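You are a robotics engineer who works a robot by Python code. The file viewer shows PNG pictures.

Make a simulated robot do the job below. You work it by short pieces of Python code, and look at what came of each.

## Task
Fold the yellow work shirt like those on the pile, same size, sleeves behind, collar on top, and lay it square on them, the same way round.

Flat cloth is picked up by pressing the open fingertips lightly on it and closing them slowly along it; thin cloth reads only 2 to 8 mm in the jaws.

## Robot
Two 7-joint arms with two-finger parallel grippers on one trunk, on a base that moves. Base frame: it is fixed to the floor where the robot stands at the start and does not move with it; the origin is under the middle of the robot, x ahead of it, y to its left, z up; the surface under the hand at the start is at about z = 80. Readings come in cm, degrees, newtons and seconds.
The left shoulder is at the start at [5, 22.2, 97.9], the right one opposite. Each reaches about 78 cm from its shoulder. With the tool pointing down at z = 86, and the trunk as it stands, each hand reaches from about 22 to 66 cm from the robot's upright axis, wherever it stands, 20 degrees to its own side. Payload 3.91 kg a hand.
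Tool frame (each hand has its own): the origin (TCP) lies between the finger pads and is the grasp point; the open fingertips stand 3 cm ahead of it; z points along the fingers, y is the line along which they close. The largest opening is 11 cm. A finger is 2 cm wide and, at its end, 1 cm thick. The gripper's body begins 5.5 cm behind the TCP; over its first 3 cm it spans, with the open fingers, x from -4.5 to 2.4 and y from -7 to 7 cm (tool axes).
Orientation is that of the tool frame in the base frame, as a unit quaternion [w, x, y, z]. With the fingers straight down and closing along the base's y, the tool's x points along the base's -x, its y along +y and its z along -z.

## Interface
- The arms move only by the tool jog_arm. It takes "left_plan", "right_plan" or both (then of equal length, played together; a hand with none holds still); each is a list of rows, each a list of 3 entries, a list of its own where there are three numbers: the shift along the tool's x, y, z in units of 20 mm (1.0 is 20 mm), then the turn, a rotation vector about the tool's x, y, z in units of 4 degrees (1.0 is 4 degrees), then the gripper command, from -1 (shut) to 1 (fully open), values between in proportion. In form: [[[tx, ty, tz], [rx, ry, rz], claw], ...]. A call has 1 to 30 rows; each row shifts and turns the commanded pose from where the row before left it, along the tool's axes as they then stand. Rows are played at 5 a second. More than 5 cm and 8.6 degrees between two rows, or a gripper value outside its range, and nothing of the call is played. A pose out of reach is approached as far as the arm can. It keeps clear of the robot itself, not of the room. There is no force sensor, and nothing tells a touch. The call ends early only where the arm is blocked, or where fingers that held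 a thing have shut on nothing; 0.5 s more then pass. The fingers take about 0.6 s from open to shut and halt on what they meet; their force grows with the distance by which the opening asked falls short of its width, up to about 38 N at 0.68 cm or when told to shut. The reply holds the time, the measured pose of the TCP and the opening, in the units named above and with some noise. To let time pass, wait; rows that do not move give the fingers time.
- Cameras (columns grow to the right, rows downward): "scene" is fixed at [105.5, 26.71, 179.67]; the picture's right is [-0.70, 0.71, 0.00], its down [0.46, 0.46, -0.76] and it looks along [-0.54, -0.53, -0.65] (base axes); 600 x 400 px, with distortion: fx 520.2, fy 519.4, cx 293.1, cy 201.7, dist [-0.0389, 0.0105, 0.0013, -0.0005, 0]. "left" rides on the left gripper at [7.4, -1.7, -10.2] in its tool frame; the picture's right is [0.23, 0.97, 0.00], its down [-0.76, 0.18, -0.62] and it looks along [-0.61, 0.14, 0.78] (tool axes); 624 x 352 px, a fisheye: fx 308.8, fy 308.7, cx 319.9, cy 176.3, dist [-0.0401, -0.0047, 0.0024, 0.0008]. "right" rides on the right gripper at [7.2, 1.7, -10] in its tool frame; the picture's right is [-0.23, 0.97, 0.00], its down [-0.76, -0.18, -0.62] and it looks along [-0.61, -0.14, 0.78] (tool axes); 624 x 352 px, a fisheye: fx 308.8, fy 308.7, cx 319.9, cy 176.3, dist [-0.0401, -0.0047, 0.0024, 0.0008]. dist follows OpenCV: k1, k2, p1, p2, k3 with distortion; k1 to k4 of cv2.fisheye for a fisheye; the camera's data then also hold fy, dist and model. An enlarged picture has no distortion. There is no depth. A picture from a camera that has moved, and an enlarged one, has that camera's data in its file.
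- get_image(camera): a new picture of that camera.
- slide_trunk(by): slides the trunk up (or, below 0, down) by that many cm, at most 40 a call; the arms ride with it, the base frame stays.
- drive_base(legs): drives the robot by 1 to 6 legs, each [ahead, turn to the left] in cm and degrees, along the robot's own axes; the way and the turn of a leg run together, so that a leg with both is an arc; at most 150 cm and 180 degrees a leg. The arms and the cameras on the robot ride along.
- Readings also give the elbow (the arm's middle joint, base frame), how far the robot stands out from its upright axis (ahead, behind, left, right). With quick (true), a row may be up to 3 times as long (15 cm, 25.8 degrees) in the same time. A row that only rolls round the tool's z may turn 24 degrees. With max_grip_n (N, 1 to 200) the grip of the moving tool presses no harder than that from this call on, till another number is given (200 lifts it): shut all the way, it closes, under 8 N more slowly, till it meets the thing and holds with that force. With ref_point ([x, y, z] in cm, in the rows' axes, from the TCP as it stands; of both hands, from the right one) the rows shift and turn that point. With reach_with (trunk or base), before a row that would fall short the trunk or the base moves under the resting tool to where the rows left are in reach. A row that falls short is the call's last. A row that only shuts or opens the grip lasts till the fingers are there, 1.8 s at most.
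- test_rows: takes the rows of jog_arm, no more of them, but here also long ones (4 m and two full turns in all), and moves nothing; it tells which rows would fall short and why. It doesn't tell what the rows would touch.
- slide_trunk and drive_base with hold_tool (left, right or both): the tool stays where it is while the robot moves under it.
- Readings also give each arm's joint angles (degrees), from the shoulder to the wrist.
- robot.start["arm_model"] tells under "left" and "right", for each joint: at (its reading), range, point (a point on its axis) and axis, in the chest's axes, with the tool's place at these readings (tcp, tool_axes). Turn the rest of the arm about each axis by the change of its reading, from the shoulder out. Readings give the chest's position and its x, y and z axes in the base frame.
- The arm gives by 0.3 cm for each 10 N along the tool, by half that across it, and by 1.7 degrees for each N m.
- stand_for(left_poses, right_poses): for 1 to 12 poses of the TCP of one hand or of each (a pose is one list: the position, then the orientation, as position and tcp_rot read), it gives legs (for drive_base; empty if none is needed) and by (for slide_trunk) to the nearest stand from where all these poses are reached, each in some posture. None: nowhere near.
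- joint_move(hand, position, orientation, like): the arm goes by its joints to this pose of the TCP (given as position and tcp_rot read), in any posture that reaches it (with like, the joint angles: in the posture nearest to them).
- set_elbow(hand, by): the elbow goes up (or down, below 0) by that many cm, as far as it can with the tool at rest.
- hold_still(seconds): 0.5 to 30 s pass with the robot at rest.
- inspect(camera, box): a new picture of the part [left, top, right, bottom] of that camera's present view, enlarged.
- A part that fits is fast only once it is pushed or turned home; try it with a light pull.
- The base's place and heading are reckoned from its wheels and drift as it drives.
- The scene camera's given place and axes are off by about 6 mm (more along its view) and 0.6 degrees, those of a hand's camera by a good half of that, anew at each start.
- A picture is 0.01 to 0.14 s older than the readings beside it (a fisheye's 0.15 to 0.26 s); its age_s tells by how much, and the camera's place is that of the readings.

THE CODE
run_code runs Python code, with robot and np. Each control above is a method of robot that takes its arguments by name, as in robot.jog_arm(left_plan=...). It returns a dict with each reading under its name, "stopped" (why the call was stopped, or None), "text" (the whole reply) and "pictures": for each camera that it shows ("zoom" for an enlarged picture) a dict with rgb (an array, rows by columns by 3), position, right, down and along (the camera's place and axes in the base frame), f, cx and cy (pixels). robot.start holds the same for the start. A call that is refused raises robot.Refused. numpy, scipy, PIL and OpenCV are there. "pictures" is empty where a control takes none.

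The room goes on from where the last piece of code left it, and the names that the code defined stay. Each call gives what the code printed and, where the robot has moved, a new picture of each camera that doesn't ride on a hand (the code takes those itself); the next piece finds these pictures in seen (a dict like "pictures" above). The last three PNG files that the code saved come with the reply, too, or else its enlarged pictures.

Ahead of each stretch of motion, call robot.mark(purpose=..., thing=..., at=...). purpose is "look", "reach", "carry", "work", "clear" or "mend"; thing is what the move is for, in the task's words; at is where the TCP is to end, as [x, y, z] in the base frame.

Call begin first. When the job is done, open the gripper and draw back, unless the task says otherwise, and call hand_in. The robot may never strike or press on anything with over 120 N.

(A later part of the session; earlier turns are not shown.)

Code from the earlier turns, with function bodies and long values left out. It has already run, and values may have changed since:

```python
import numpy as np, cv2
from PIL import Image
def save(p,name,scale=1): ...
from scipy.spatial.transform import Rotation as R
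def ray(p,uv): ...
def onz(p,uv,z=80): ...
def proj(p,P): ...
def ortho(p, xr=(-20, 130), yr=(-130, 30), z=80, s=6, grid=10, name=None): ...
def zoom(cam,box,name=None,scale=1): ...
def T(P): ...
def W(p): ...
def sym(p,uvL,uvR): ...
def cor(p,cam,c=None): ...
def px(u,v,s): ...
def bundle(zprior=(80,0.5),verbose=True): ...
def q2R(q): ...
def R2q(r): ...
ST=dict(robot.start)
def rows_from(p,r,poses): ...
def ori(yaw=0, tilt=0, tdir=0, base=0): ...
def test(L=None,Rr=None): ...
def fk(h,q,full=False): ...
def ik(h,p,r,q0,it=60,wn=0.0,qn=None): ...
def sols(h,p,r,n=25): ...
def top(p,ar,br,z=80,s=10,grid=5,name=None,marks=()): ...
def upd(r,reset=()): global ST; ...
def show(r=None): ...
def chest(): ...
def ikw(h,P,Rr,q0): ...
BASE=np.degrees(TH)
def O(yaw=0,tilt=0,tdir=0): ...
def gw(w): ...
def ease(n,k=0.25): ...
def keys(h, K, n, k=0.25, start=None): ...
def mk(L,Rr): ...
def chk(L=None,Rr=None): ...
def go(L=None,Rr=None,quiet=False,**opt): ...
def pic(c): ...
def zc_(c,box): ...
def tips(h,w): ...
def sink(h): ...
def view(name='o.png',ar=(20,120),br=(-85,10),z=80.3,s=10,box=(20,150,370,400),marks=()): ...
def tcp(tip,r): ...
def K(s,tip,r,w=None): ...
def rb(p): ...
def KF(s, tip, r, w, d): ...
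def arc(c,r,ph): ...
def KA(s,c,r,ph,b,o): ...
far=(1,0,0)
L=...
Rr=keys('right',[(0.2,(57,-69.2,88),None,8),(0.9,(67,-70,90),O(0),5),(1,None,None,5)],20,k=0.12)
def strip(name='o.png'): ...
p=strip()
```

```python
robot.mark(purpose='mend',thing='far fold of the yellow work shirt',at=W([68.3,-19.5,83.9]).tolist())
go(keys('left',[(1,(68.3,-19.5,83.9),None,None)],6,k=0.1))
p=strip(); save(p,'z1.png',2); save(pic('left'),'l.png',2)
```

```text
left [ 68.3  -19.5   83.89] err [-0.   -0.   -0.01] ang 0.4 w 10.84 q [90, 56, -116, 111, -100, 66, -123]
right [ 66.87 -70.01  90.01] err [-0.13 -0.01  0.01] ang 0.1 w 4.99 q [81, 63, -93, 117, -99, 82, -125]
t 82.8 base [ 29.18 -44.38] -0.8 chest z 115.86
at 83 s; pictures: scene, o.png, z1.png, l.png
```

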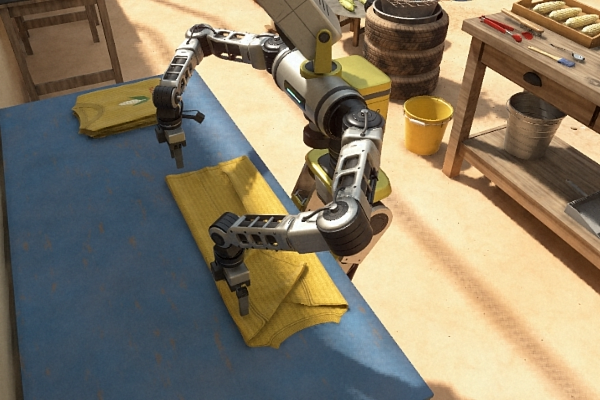

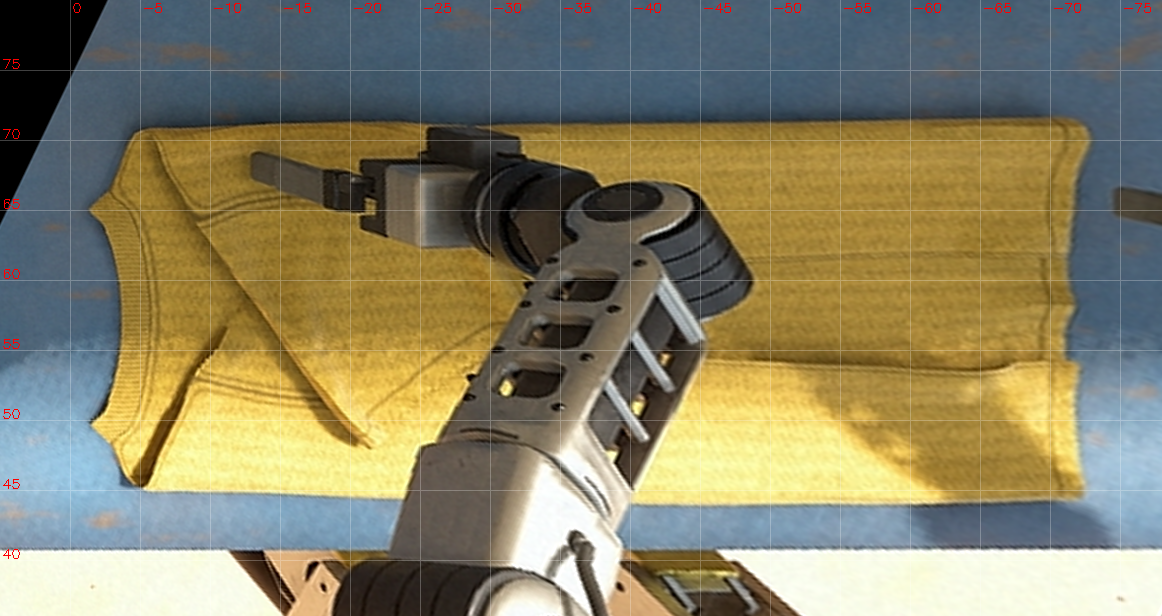

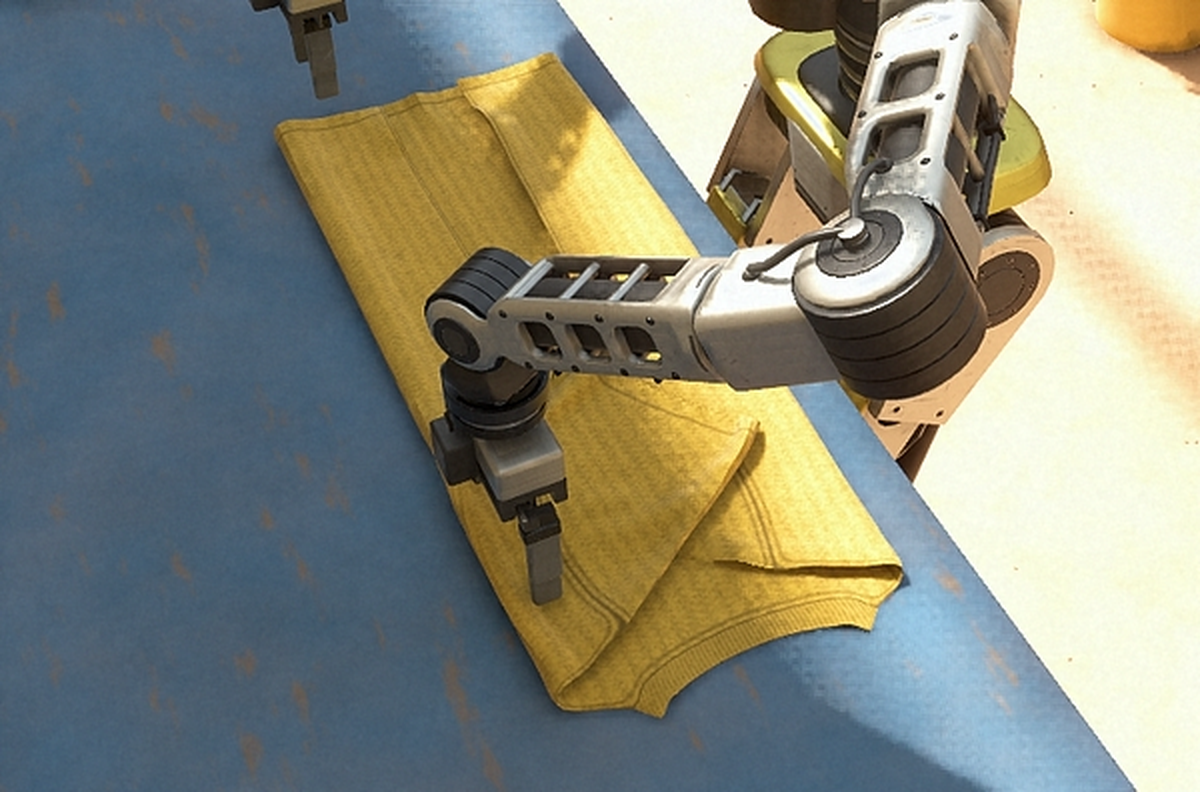

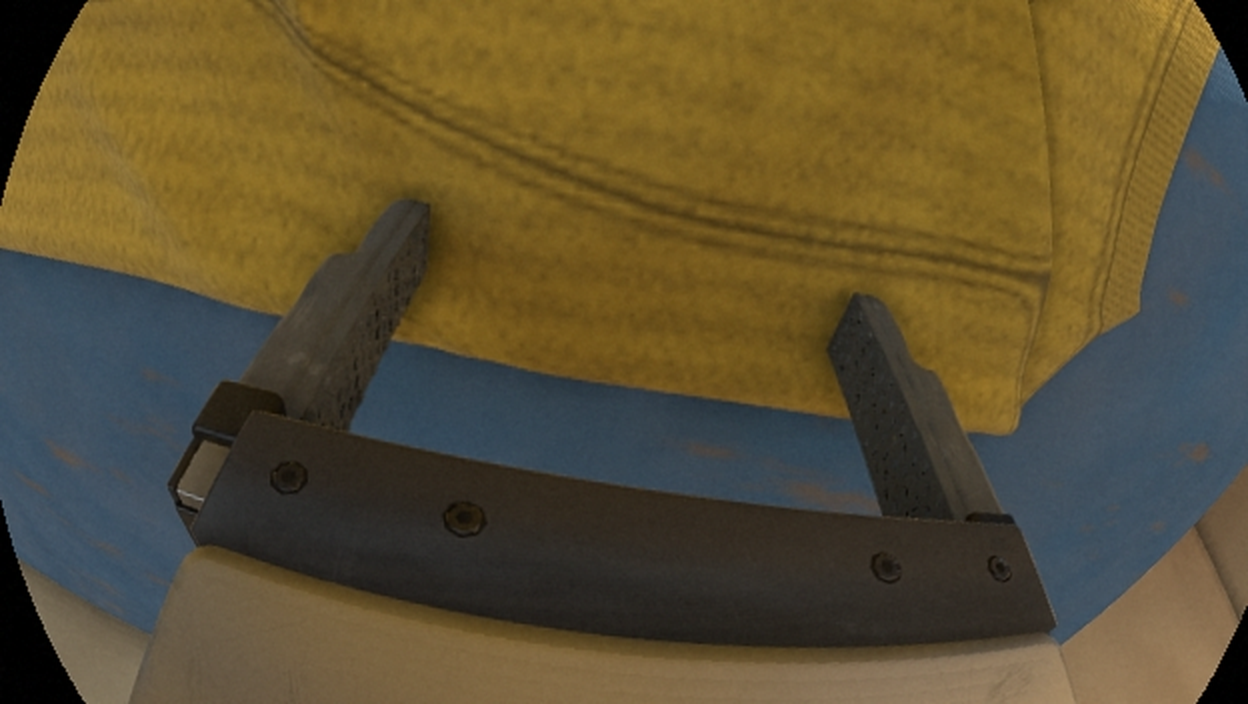

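```python
def basepose():
    x,y,hd=ST['robot x, y, heading']; t=T([x,y,0]); return t[0],t[1],hd-BASE
def emu(pose,bp,dz=0):
    # pose in world as it would be seen from the hypothetical stand bp, put into the present stand
    a0,b0,h0=basepose(); P,Rr=pose[0],pose[1]
    Rz=R.from_euler('z',h0-bp[2],degrees=True)
    return (W([a0,b0,0])+Rz.apply(np.array(P)-W([bp[0],bp[1],0]))-[0,0,dz],Rz*Rr,0)
def ttest(seq,dz=0):
    # seq: list of (bp, left pose, right pose)
    L=[emu(l_,bp,dz) for bp,l_,r_ in seq]; Rr=[emu(r_,bp,dz) for bp,l_,r_ in seq]
    try: return robot.test_rows(**mk(L,Rr))['text']
    except robot.Refused as e: return 'REF '+str(e)
def PT(tip,o): return (W(tcp(tip,o)),o)
aN,aF=48.8,66.7
def pair(b,z,tl): 
    o=O(0,abs(tl),90 if tl>0 else -90); return PT((aN,b,z),o),PT((aF,b,z),o)
def feas(h,pose,bp,cz=116):
    Rz=R.from_euler('z',-(bp[2]+BASE),degrees=True)
    p=Rz.apply(pose[0]-W([bp[0],bp[1],cz])); q,e=ik(h,p,Rz*pose[1],[90,20,-100,80,-90,75,-100] ,it=40)
    return q,e
for b,z,tl in [(-69.8,80.3,6),(-60,88,6),(-52,96,0),(-45,103,0),(-38,107,0),(-30,101,0),(-20,91,0),(-9.7,82.5,0),(-6,84,20)]:
    l_,r_=pair(b,z,tl); ok=[]
    for hd in range(-35,70,5):
        ql,el=feas('left',l_,(21,-44.4,hd)); qr,er=feas('right',r_,(21,-44.4,hd))
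        if el<0.1 and er<0.1: ok.append(hd)
    print(b,z,ok)
for hd in (-18,-22,-26):
    bp=(21,-44.4,hd); print(hd,ttest([(bp,*pair(-60,90,0)),(bp,*pair(-69.8,84,6)),(bp,*pair(-69.8,80.3,6)),(bp,*pair(-67.5,80.3,11)),(bp,*pair(-60,88,6)),(bp,*pair(-52,96,0)),(bp,*pair(-45,103,0))]))
```

```text
-69.8 80.3 [-35, -30, -25, -20, -15]
-60 88 [-35, -30, -25, -20, -15, -10, -5, 0]
-52 96 [-30, -25, -20, -15, -10, -5, 0, 5, 10, 15, 20, 25]
-45 103 [-20, -15, -10, -5, 0, 5, 10, 15, 20, 25, 30, 35, 40]
-38 107 [-10, -5, 0, 5, 10, 15, 20, 25, 30, 35, 40, 45, 50, 55]
-30 101 [0, 5, 10, 15, 20, 25, 30, 35, 40, 45, 50, 55, 60, 65]
-20 91 [15, 20, 25, 30, 35, 40, 45, 50, 55, 60, 65]
-9.7 82.5 [40, 45, 50, 55, 60, 65]
-6 84 [30, 35, 40, 45, 50, 55, 60, 65]
-18 every row is in reach
-22 every row is in reach
-26 right hand would fall short: row 7 (row 7: joint 2 at its end (1 is at the shoulder); short by 1.6 cm and 0.0 degrees; no clear posture reaches the last pose from here; it does with the base 10.0 cm ahead and 0.0 to the left; with reach_with the robot looks for a place from which the rows are in reach)
at 83 s; pictures: scene
```

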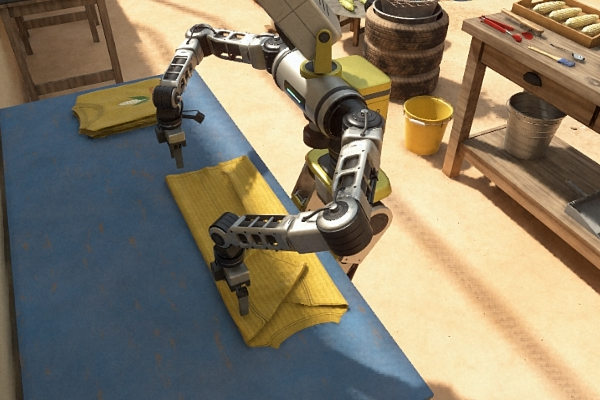

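```python
for h0,h1,bm in ((-17,42,-43),(-17,45,-42),(-19,42,-44)):
    b0=(21,-44.4,h0); b1=(21,-44.4,h1); zm=80.5+(bm+67.6)
    seq=[(b0,*pair(-60,90,0)),(b0,*pair(-69.8,80.3,6)),(b0,*pair(-67.5,80.3,11)),(b0,*pair(-55,93,6)),(b0,*pair(bm,zm,0))]
    seq+=[((21,-44.4,h),*pair(bm,zm,0)) for h in np.linspace(h0,h1,5)[1:]]
    seq+=[(b1,*pair(-38,107,0)),(b1,*pair(-25,96,0)),(b1,*pair(-9.7,82.5,0)),(b1,*pair(-6,84,20))]
    print(h0,h1,bm,ttest(seq))
```

```text
-17 42 -43 every row is in reach
-17 45 -42 every row is in reach
-19 42 -44 every row is in reach
at 83 s; pictures: scene
```

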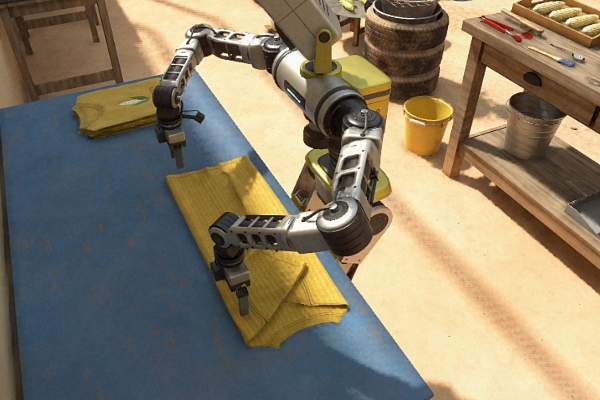

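```python
robot.mark(purpose='reach',thing='hem of the yellow work shirt',at=W([48.8,-70,84]).tolist())
L=keys('left',[(0.3,(68,-20,87.5),None,10),(1,(61,-36,90),O(8),5.4)],8)
if chk(L): go(L)
r=robot.drive_base(legs=[[-8.2,0],[0,-16.7]],hold_tool='right'); upd(r,('left','right')); show()
l_,r_=pair(-69.9,83.2,5.5)
L=keys('left',[(0.7,(49,-68,89),O(0,4,90),5.4),(1,T(l_[0]),l_[1],5.4)],12); Rr=keys('right',[(0.7,(66.7,-70,88.5),O(0,4,90),5.4),(1,T(r_[0]),r_[1],5.4)],12)
if chk(L,Rr): go(L,Rr)
l3=pic('left'); r3=pic('right'); save(l3,'l.png',2)
a_=top(l3,(40,62),(-82,-58),z=80.5,s=22,marks=tips('left',5.4)); b_=top(r3,(56,78),(-82,-58),z=80.5,s=22,marks=tips('right',5.4))
Image.fromarray(np.hstack([a_,b_])).save('o2.png'); p=strip()
```

```text
{'left_plan': (np.float64(4.9), np.float64(1.7))}
every row is in reach
left [ 61.01 -36.04  89.91] err [ 0.01 -0.04 -0.09] ang 0.3 w 5.36 q [94, 32, -109, 124, -97, 74, -78]
right [ 66.88 -70.02  89.98] err [-0.12 -0.02 -0.02] ang 0.1 w 4.99 q [80, 63, -93, 117, -99, 82, -125]
t 84.9 base [ 29.18 -44.38] -0.8 chest z 115.88
left [ 53.72 -45.46  89.98] err [0. 0. 0.] ang 0.0 w 5.36 q [94, 32, -109, 124, -97, 74, -79]
right [ 67.02 -69.97  90.01] err [0. 0. 0.] ang 0.0 w 4.99 q [83, 24, -92, 76, -95, 84, -145]
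t 90.1 base [ 20.51 -44.82] -17.1 chest z 115.78
{'left_plan': (np.float64(4.3), np.float64(1.4)), 'right_plan': (np.float64(0.8), np.float64(0.6))}
every row is in reach
left [ 48.81 -70.19  86.23] err [ 0.01 -0.01  0.04] ang 0.2 w 5.36 q [83, -21, -105, 65, -89, 81, -76]
right [ 66.66 -70.2   86.17] err [-0.04 -0.02 -0.02] ang 0.1 w 5.27 q [78, 26, -91, 74, -94, 78, -149]
t 93.0 base [ 20.51 -44.82] -17.1 chest z 115.78
at 93 s; pictures: scene, l.png, o2.png, o.png
```

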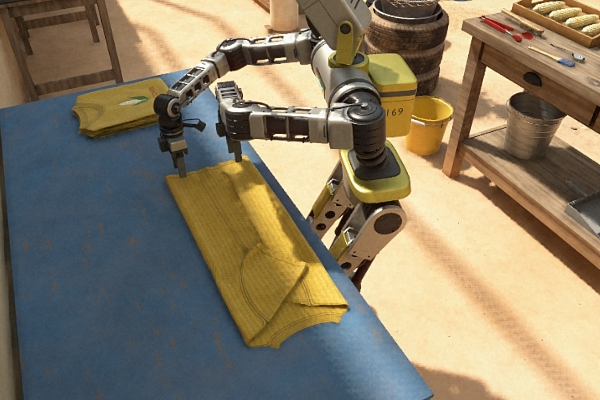

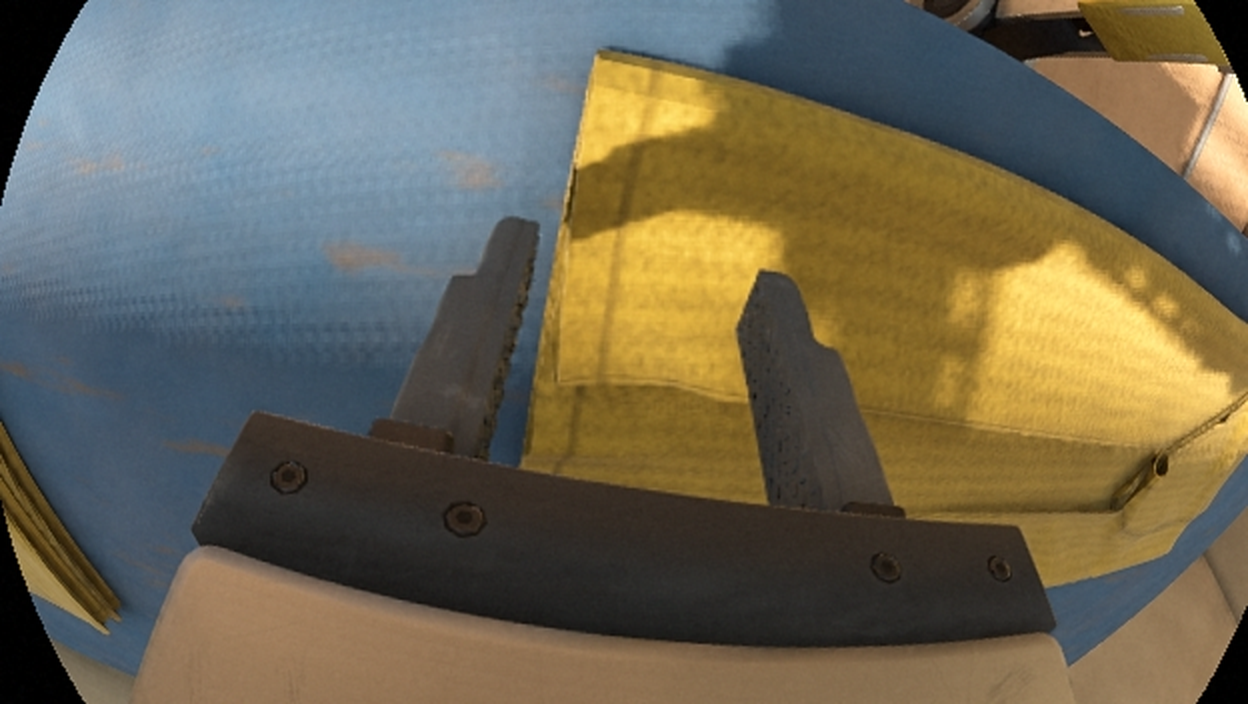

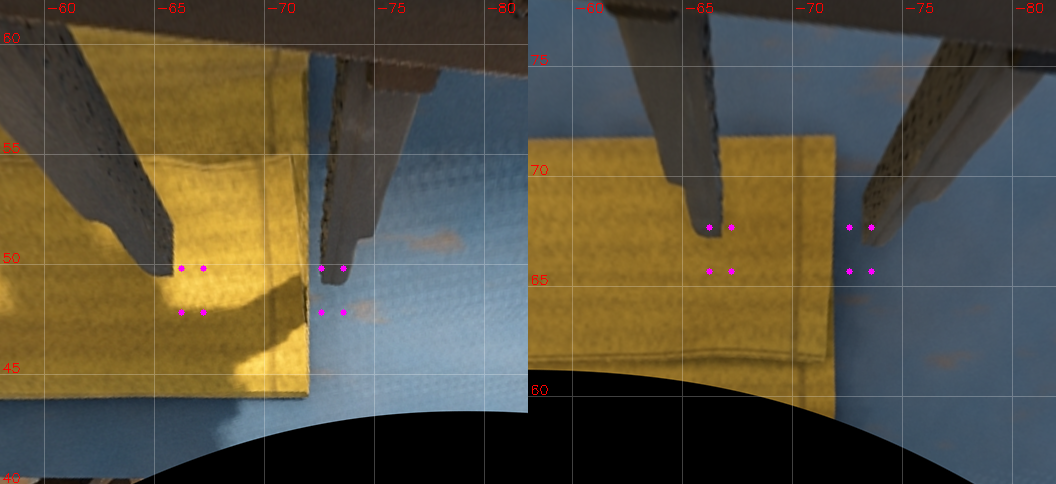

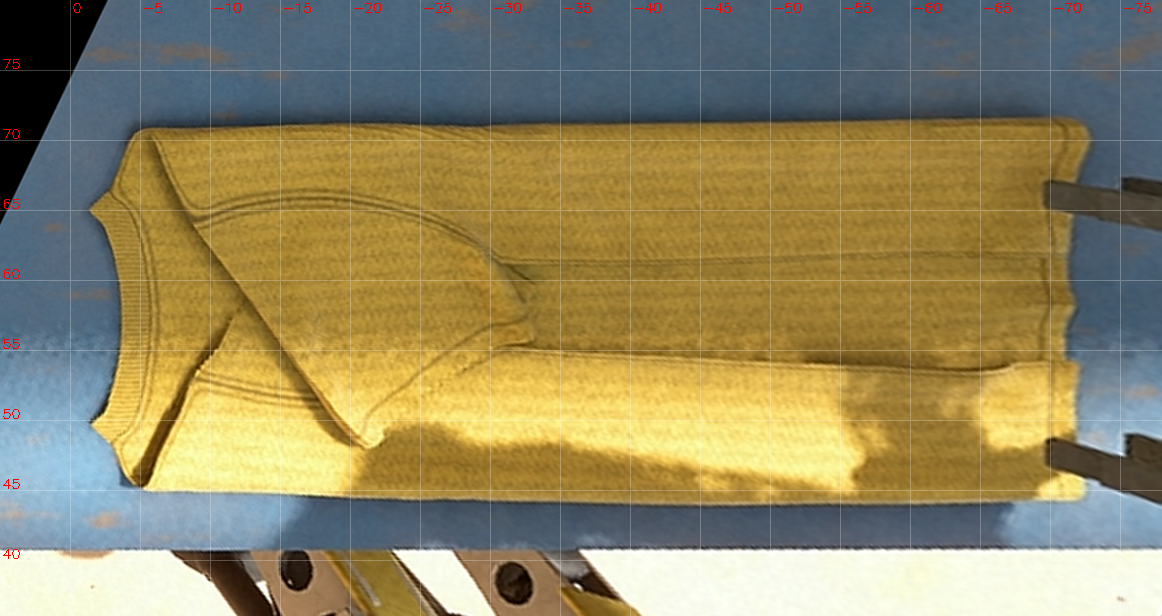

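```python
inn=(0,1,0)
def hemkey(s,a,w,z=80.38,tl=None):
    tl=np.degrees(np.arcsin(0.52/max(w,2.7))) if tl is None else tl
    return KF(s,(a,-67.2,z),O(0,tl,90),w,inn)
L=keys('left',[hemkey(1,aN,5.4)],5); Rr=keys('right',[hemkey(1,aF,5.4)],5)
if chk(L,Rr): go(L,Rr)
robot.mark(purpose='work',thing='hem of the yellow work shirt',at=W([48.8,-67.8,83.3]).tolist())
ws=[4.4,3.4,2.6,1.6,0.8]
L=keys('left',[hemkey((i+1)/6,aN,w) for i,w in enumerate(ws)]+[hemkey(1,aN,0.8)[:3]+(0,)],11,k=0)
Rr=keys('right',[hemkey((i+1)/6,aF,w) for i,w in enumerate(ws)]+[hemkey(1,aF,0.8)[:3]+(0,)],11,k=0)
if chk(L,Rr): go(L+L[-1:],Rr+Rr[-1:])
save(pic('left'),'l.png',2); save(pic('right'),'r.png',2); save(zc_('scene',[155,135,265,205]),'z1.png',2)
```

```text
{'left_plan': (np.float64(0.8), np.float64(0.0)), 'right_plan': (np.float64(0.8), np.float64(0.0))}
every row is in reach
left [ 48.75 -70.19  83.34] err [-0.05 -0.02  0.23] ang 0.3 w 5.35 q [80, -22, -108, 62, -91, 79, -76]
right [ 66.67 -70.18  83.32] err [-0.03 -0.    0.21] ang 0.4 w 5.29 q [75, 24, -92, 72, -96, 75, -150]
t 94.2 base [ 20.51 -44.82] -17.1 chest z 115.8
{'left_plan': (np.float64(0.3), np.float64(1.3)), 'right_plan': (np.float64(0.3), np.float64(1.3))}
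every row is in reach
left [ 48.76 -68.17  83.38] err [-0.04 -0.    0.13] ang 0.2 w 0.83 q [78, -22, -106, 63, -92, 85, -77]
right [ 66.7  -68.08  83.32] err [0.   0.09 0.07] ang 0.2 w 0.43 q [73, 24, -90, 71, -92, 74, -151]
t 97.5 base [ 20.51 -44.82] -17.1 chest z 115.84
at 98 s; pictures: scene, l.png, r.png, z1.png
```

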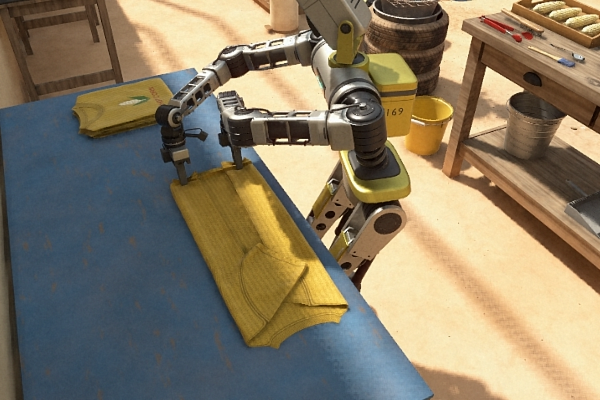

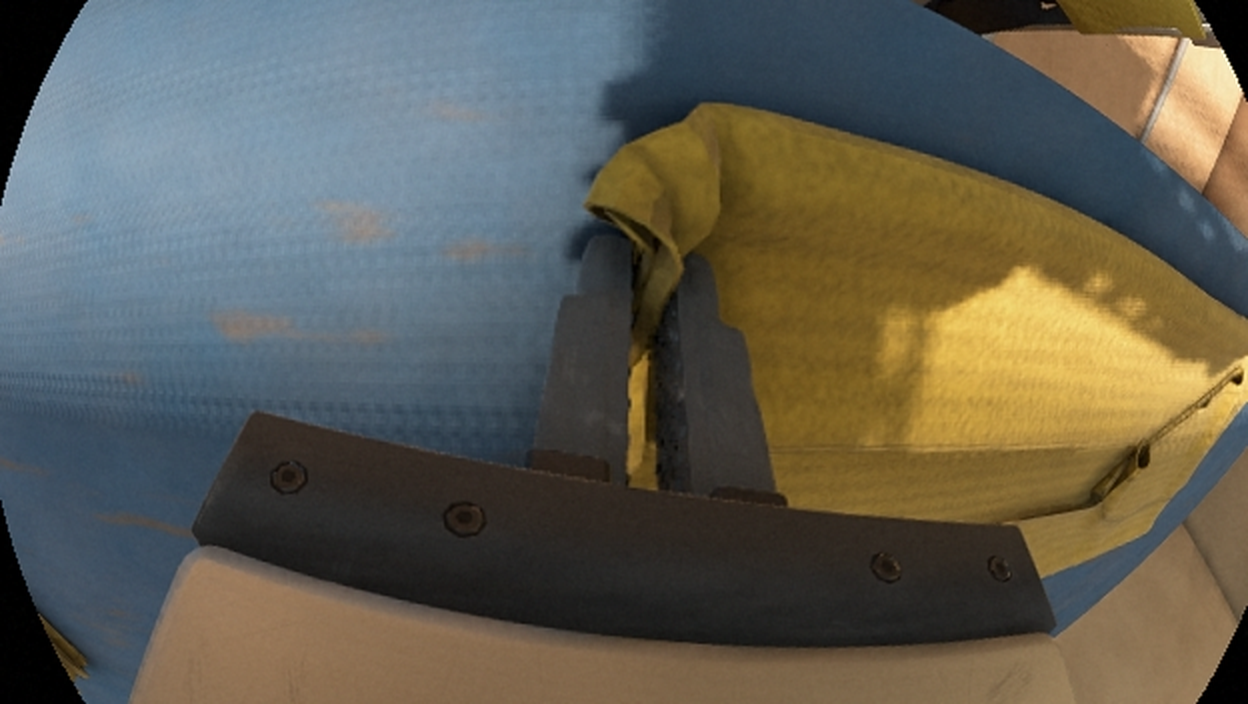

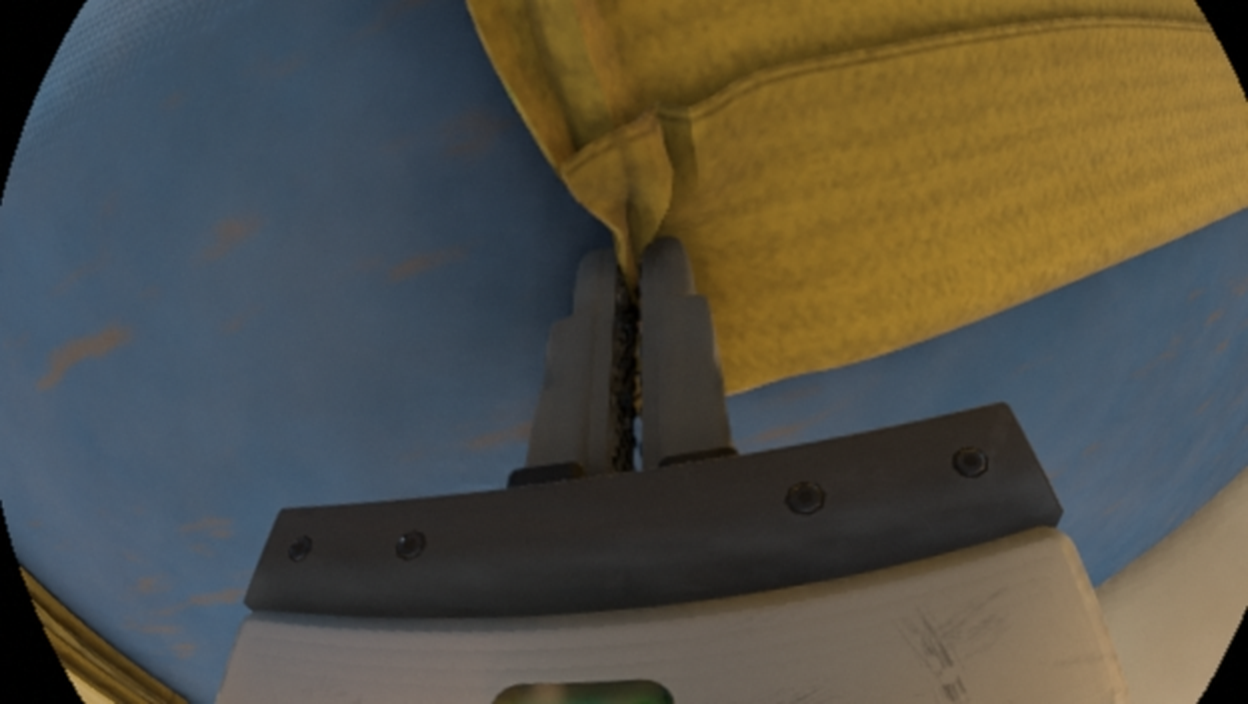

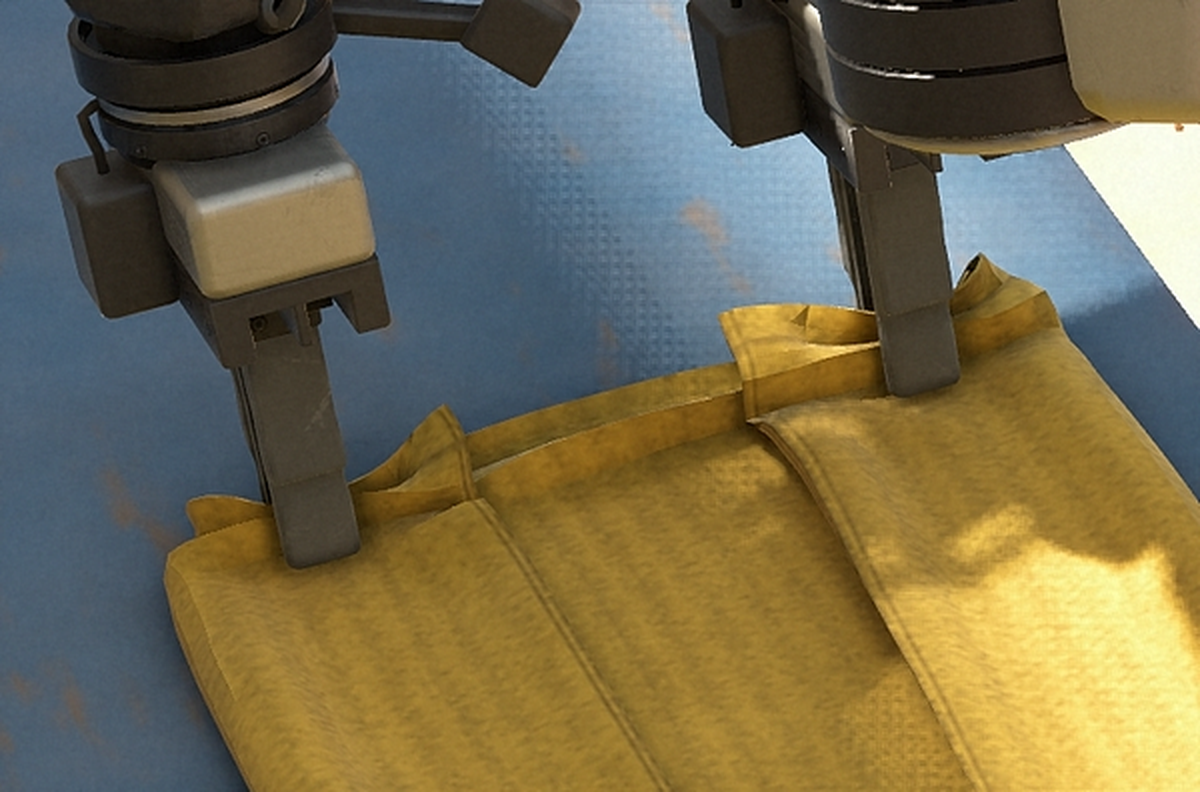

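```python
robot.mark(purpose='work',thing='hem of the yellow work shirt, folded to the collar',at=W([48.8,-43,108]).tolist())
def pk(s,b,z,tl,a):
    o=O(0,abs(tl),90 if tl>0 else -90); return K(s,(a,b,z),o)
L=keys('left',[pk(0.2,-66.8,82,10,aN),pk(1,-60.5,88,5,aN)],8); Rr=keys('right',[pk(0.2,-66.8,82,10,aF),pk(1,-60.5,88,5,aF)],8)
if chk(L,Rr): go(L,Rr)
save(pic('left'),'l.png',2); save(pic('right'),'r.png',2); save(zc_('scene',[155,125,285,215]),'z1.png',2)
```

```text
{'left_plan': (np.float64(1.8), np.float64(1.0)), 'right_plan': (np.float64(1.8), np.float64(1.0))}
every row is in reach
left [ 48.8  -60.73  91.04] err [0.   0.03 0.05] ang 0.2 w 0.79 q [88, -2, -100, 97, -90, 85, -64]
right [ 66.63 -60.75  91.02] err [-0.07  0.01  0.03] ang 0.3 w 0.41 q [82, 16, -90, 77, -93, 83, -135]
t 99.6 base [ 20.51 -44.82] -17.1 chest z 115.84
at 100 s; pictures: scene, l.png, r.png, z1.png
```

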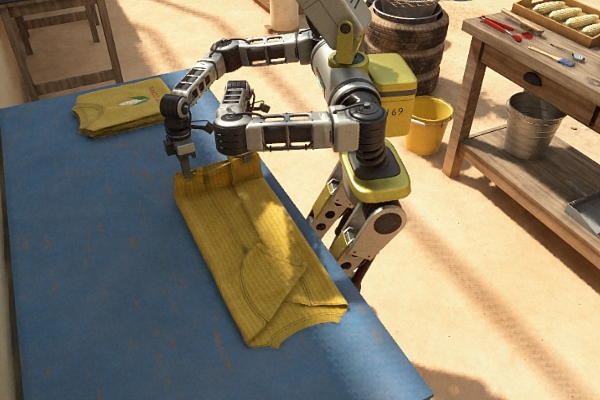

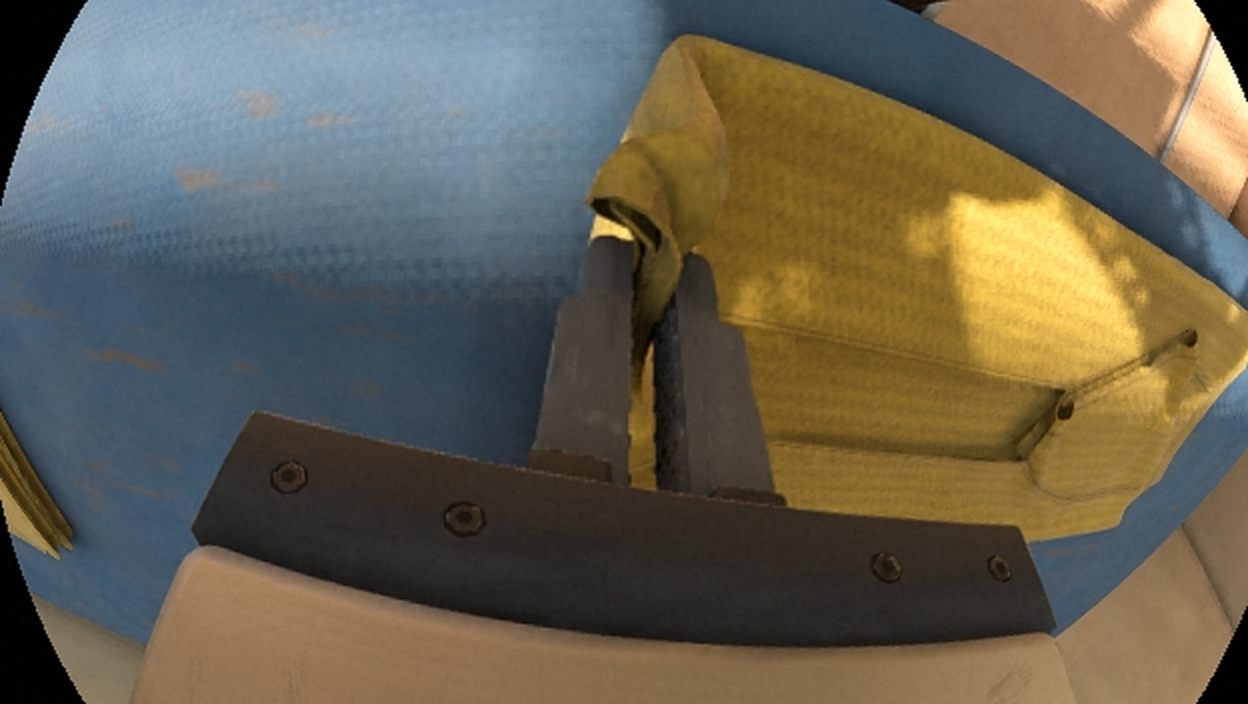

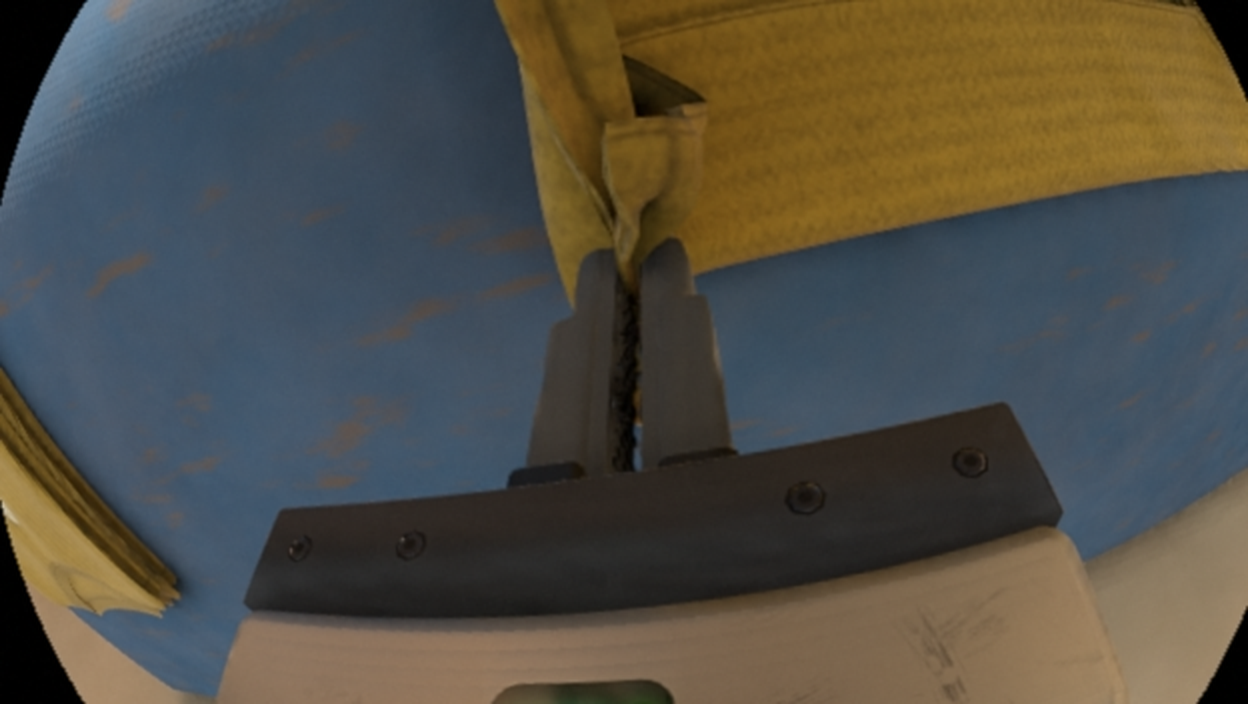

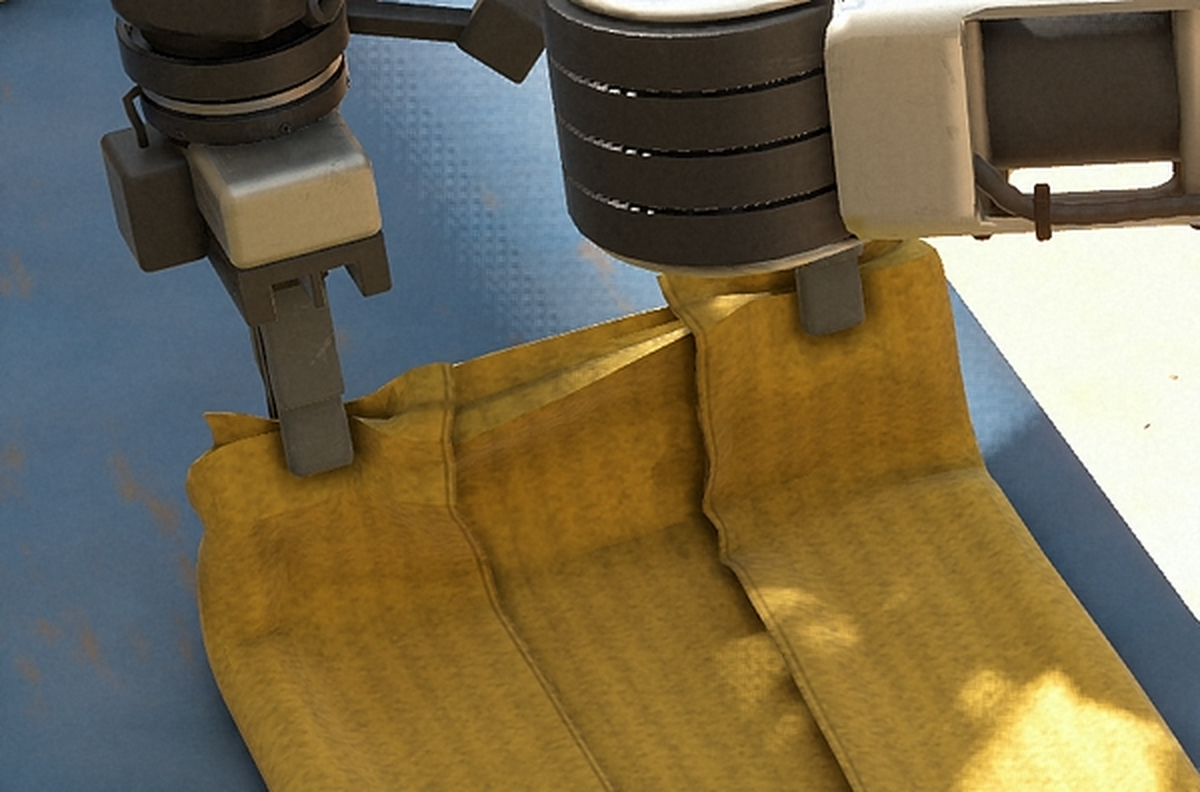

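```python
L=keys('left',[pk(1,-43,105.2,0.01,aN)],14); Rr=keys('right',[pk(1,-43,105.2,0.01,aF)],14)
if chk(L,Rr):
    go(L,Rr)
    p=zc_('scene',[120,60,380,370]); save(p,'z1.png',2); save(pic('right'),'r.png',2); strip()
```

```text
{'left_plan': (np.float64(2.2), np.float64(0.4)), 'right_plan': (np.float64(2.2), np.float64(0.4))}
every row is in reach
left [ 48.79 -43.   108.21] err [-0.01 -0.    0.01] ang 0.4 w 0.77 q [105, 35, -77, 132, -66, 97, -63]
right [ 66.7  -42.97 108.22] err [0.   0.03 0.02] ang 0.3 w 0.41 q [102, -18, -82, 51, -84, 101, -127]
t 103.0 base [ 20.51 -44.82] -17.1 chest z 115.84
at 103 s; pictures: scene, z1.png, r.png, o.png
```

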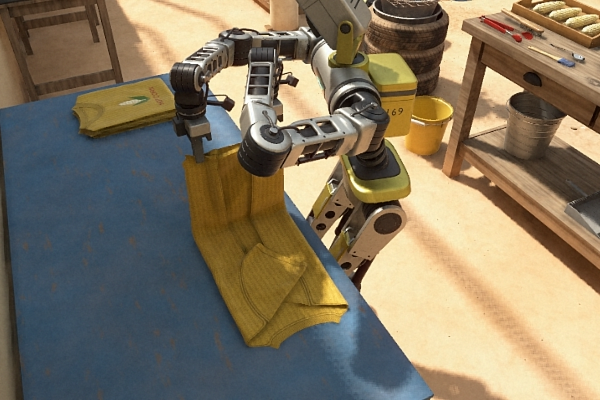

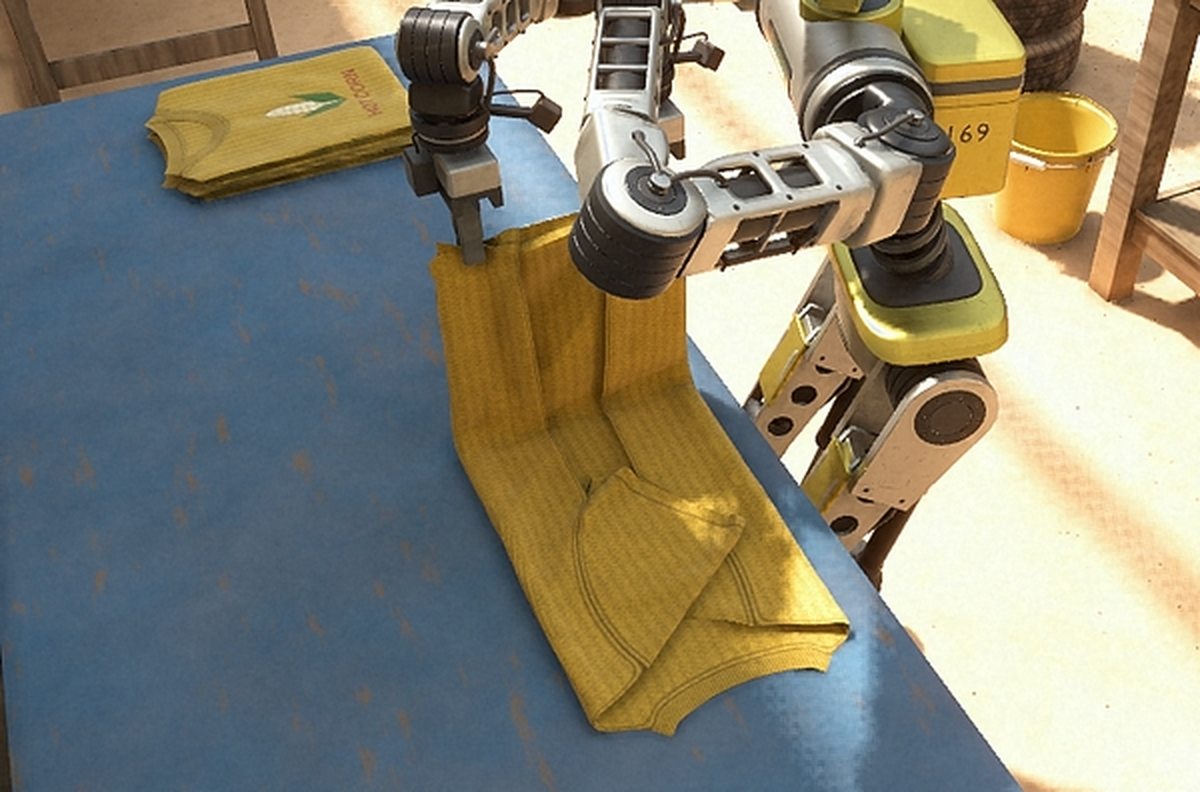

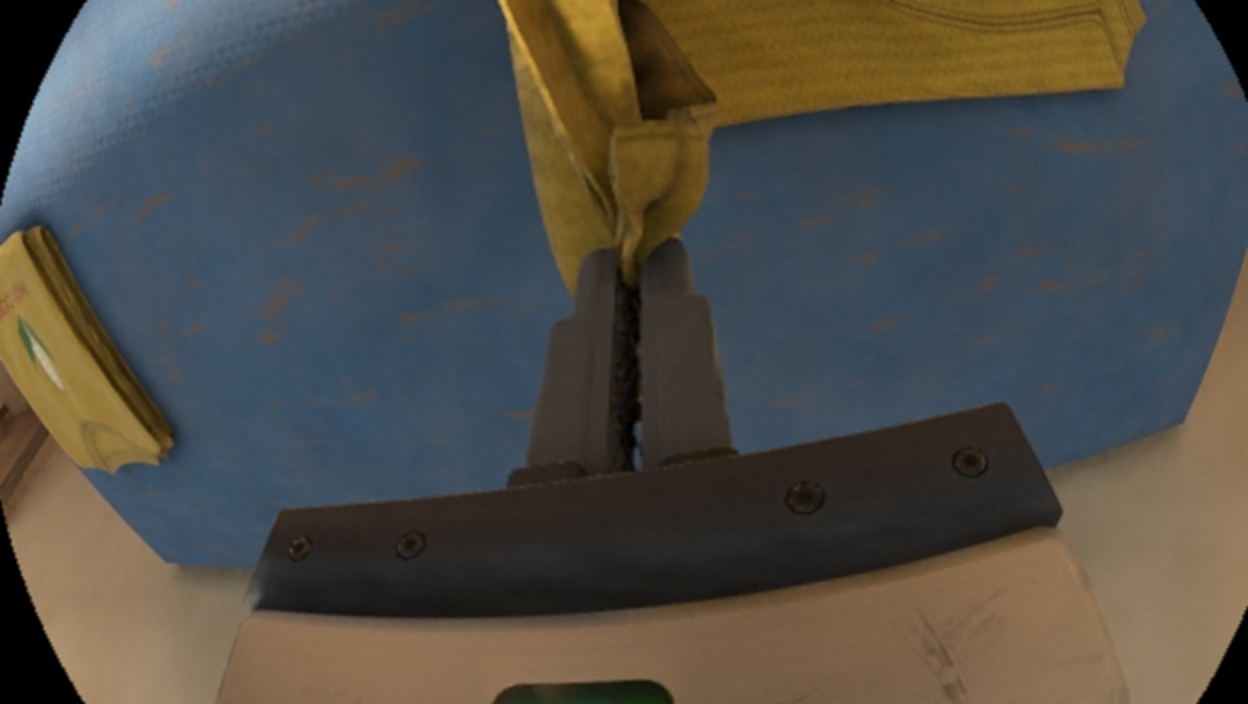

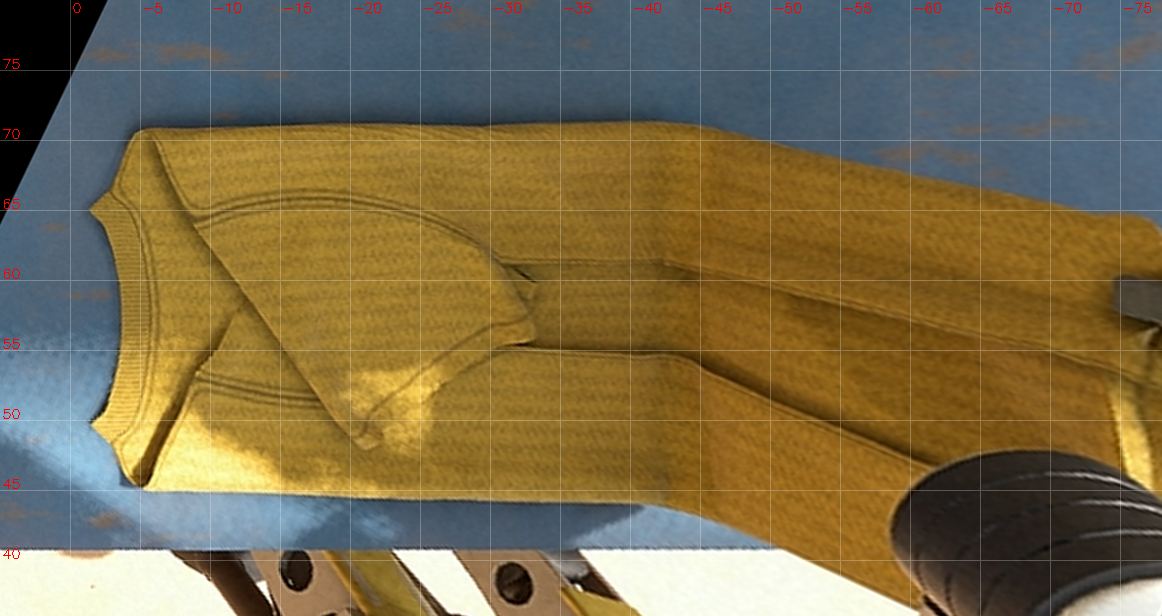

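```python
r=robot.drive_base(legs=[[0,59]],hold_tool='both'); upd(r); show(); upd(r,('left','right'))
p=strip(); save(p,'z1.png',2)
```

```text
left [ 48.81 -42.54 108.25] err [0.01 0.46 0.05] ang 0.7 w 0.77 q [105, -22, -78, 88, -76, 97, -110]
right [ 66.64 -42.32 108.17] err [-0.06  0.68 -0.03] ang 0.8 w 0.41 q [99, 71, -76, 119, -76, 108, -87]
t 112.5 base [ 20.88 -44.16] 42.9 chest z 115.8
at 113 s; pictures: scene, o.png, z1.png
```

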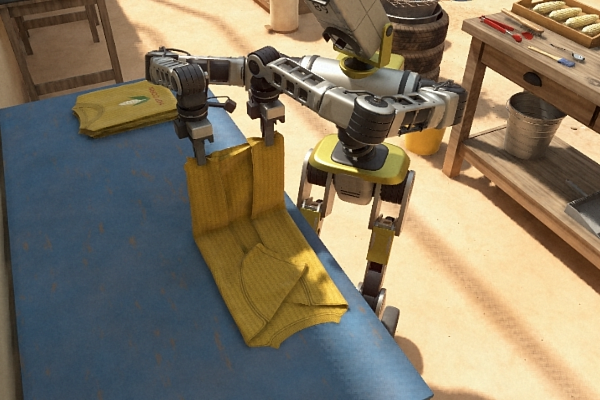

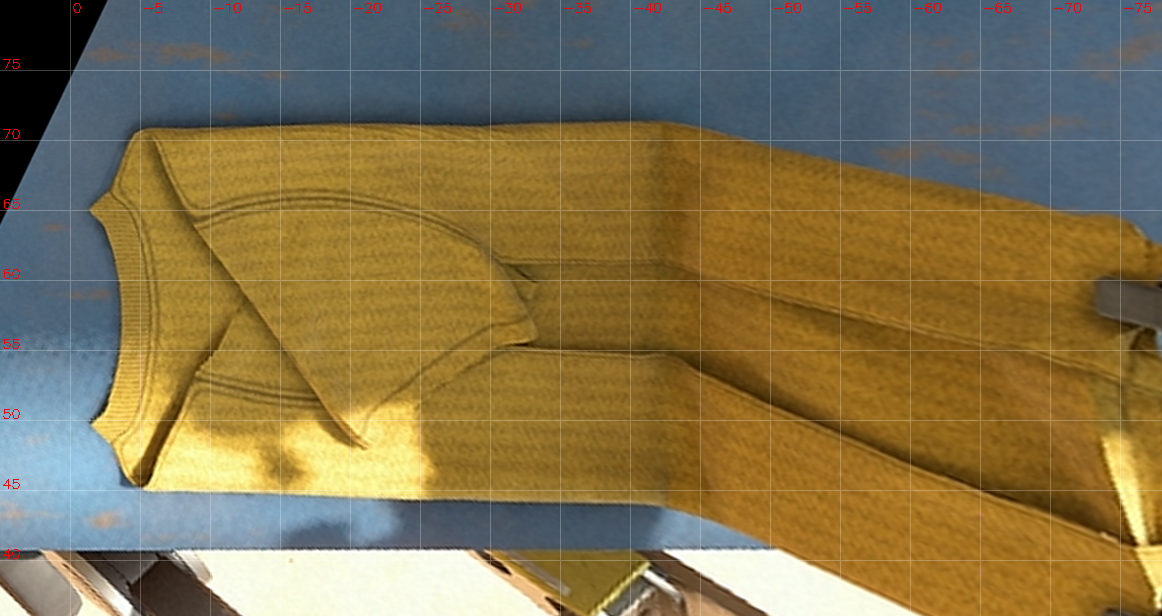

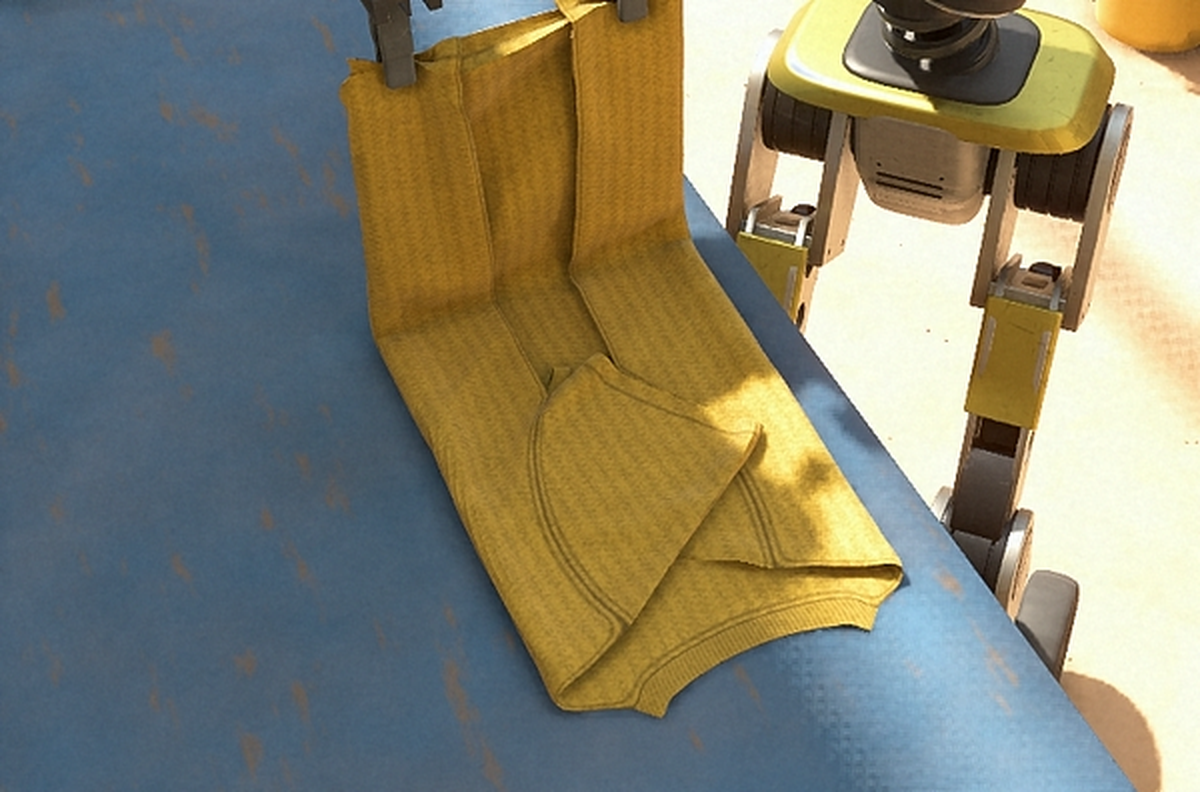

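```python
robot.mark(purpose='work',thing='hem of the yellow work shirt, folded to the collar',at=W([48.9,-9.5,86]).tolist())
def half(a): return [pk(0.17,-38,108.2,0.01,a),pk(0.33,-32.5,106,0.01,a),pk(1,-15.5,89.2,0.01,a+0.1)]
L=keys('left',half(aN),24,k=0.15); Rr=keys('right',half(aF),24,k=0.15)
if chk(L,Rr): go(L,Rr)
p=strip(); save(p,'z1.png',2); save(pic('left'),'l.png',2)
```

```text
{'left_plan': (np.float64(1.8), np.float64(0.2)), 'right_plan': (np.float64(1.8), np.float64(0.2))}
every row is in reach
left [ 48.95 -15.47  92.17] err [ 0.05  0.03 -0.03] ang 0.2 w 0.77 q [90, 18, -99, 100, -91, 81, -141]
right [ 66.8  -15.4   92.16] err [-0.    0.1  -0.04] ang 0.3 w 0.41 q [85, 21, -91, 71, -94, 86, -87]
t 117.8 base [ 20.88 -44.16] 42.9 chest z 115.82
at 118 s; pictures: scene, o.png, z1.png, l.png
```

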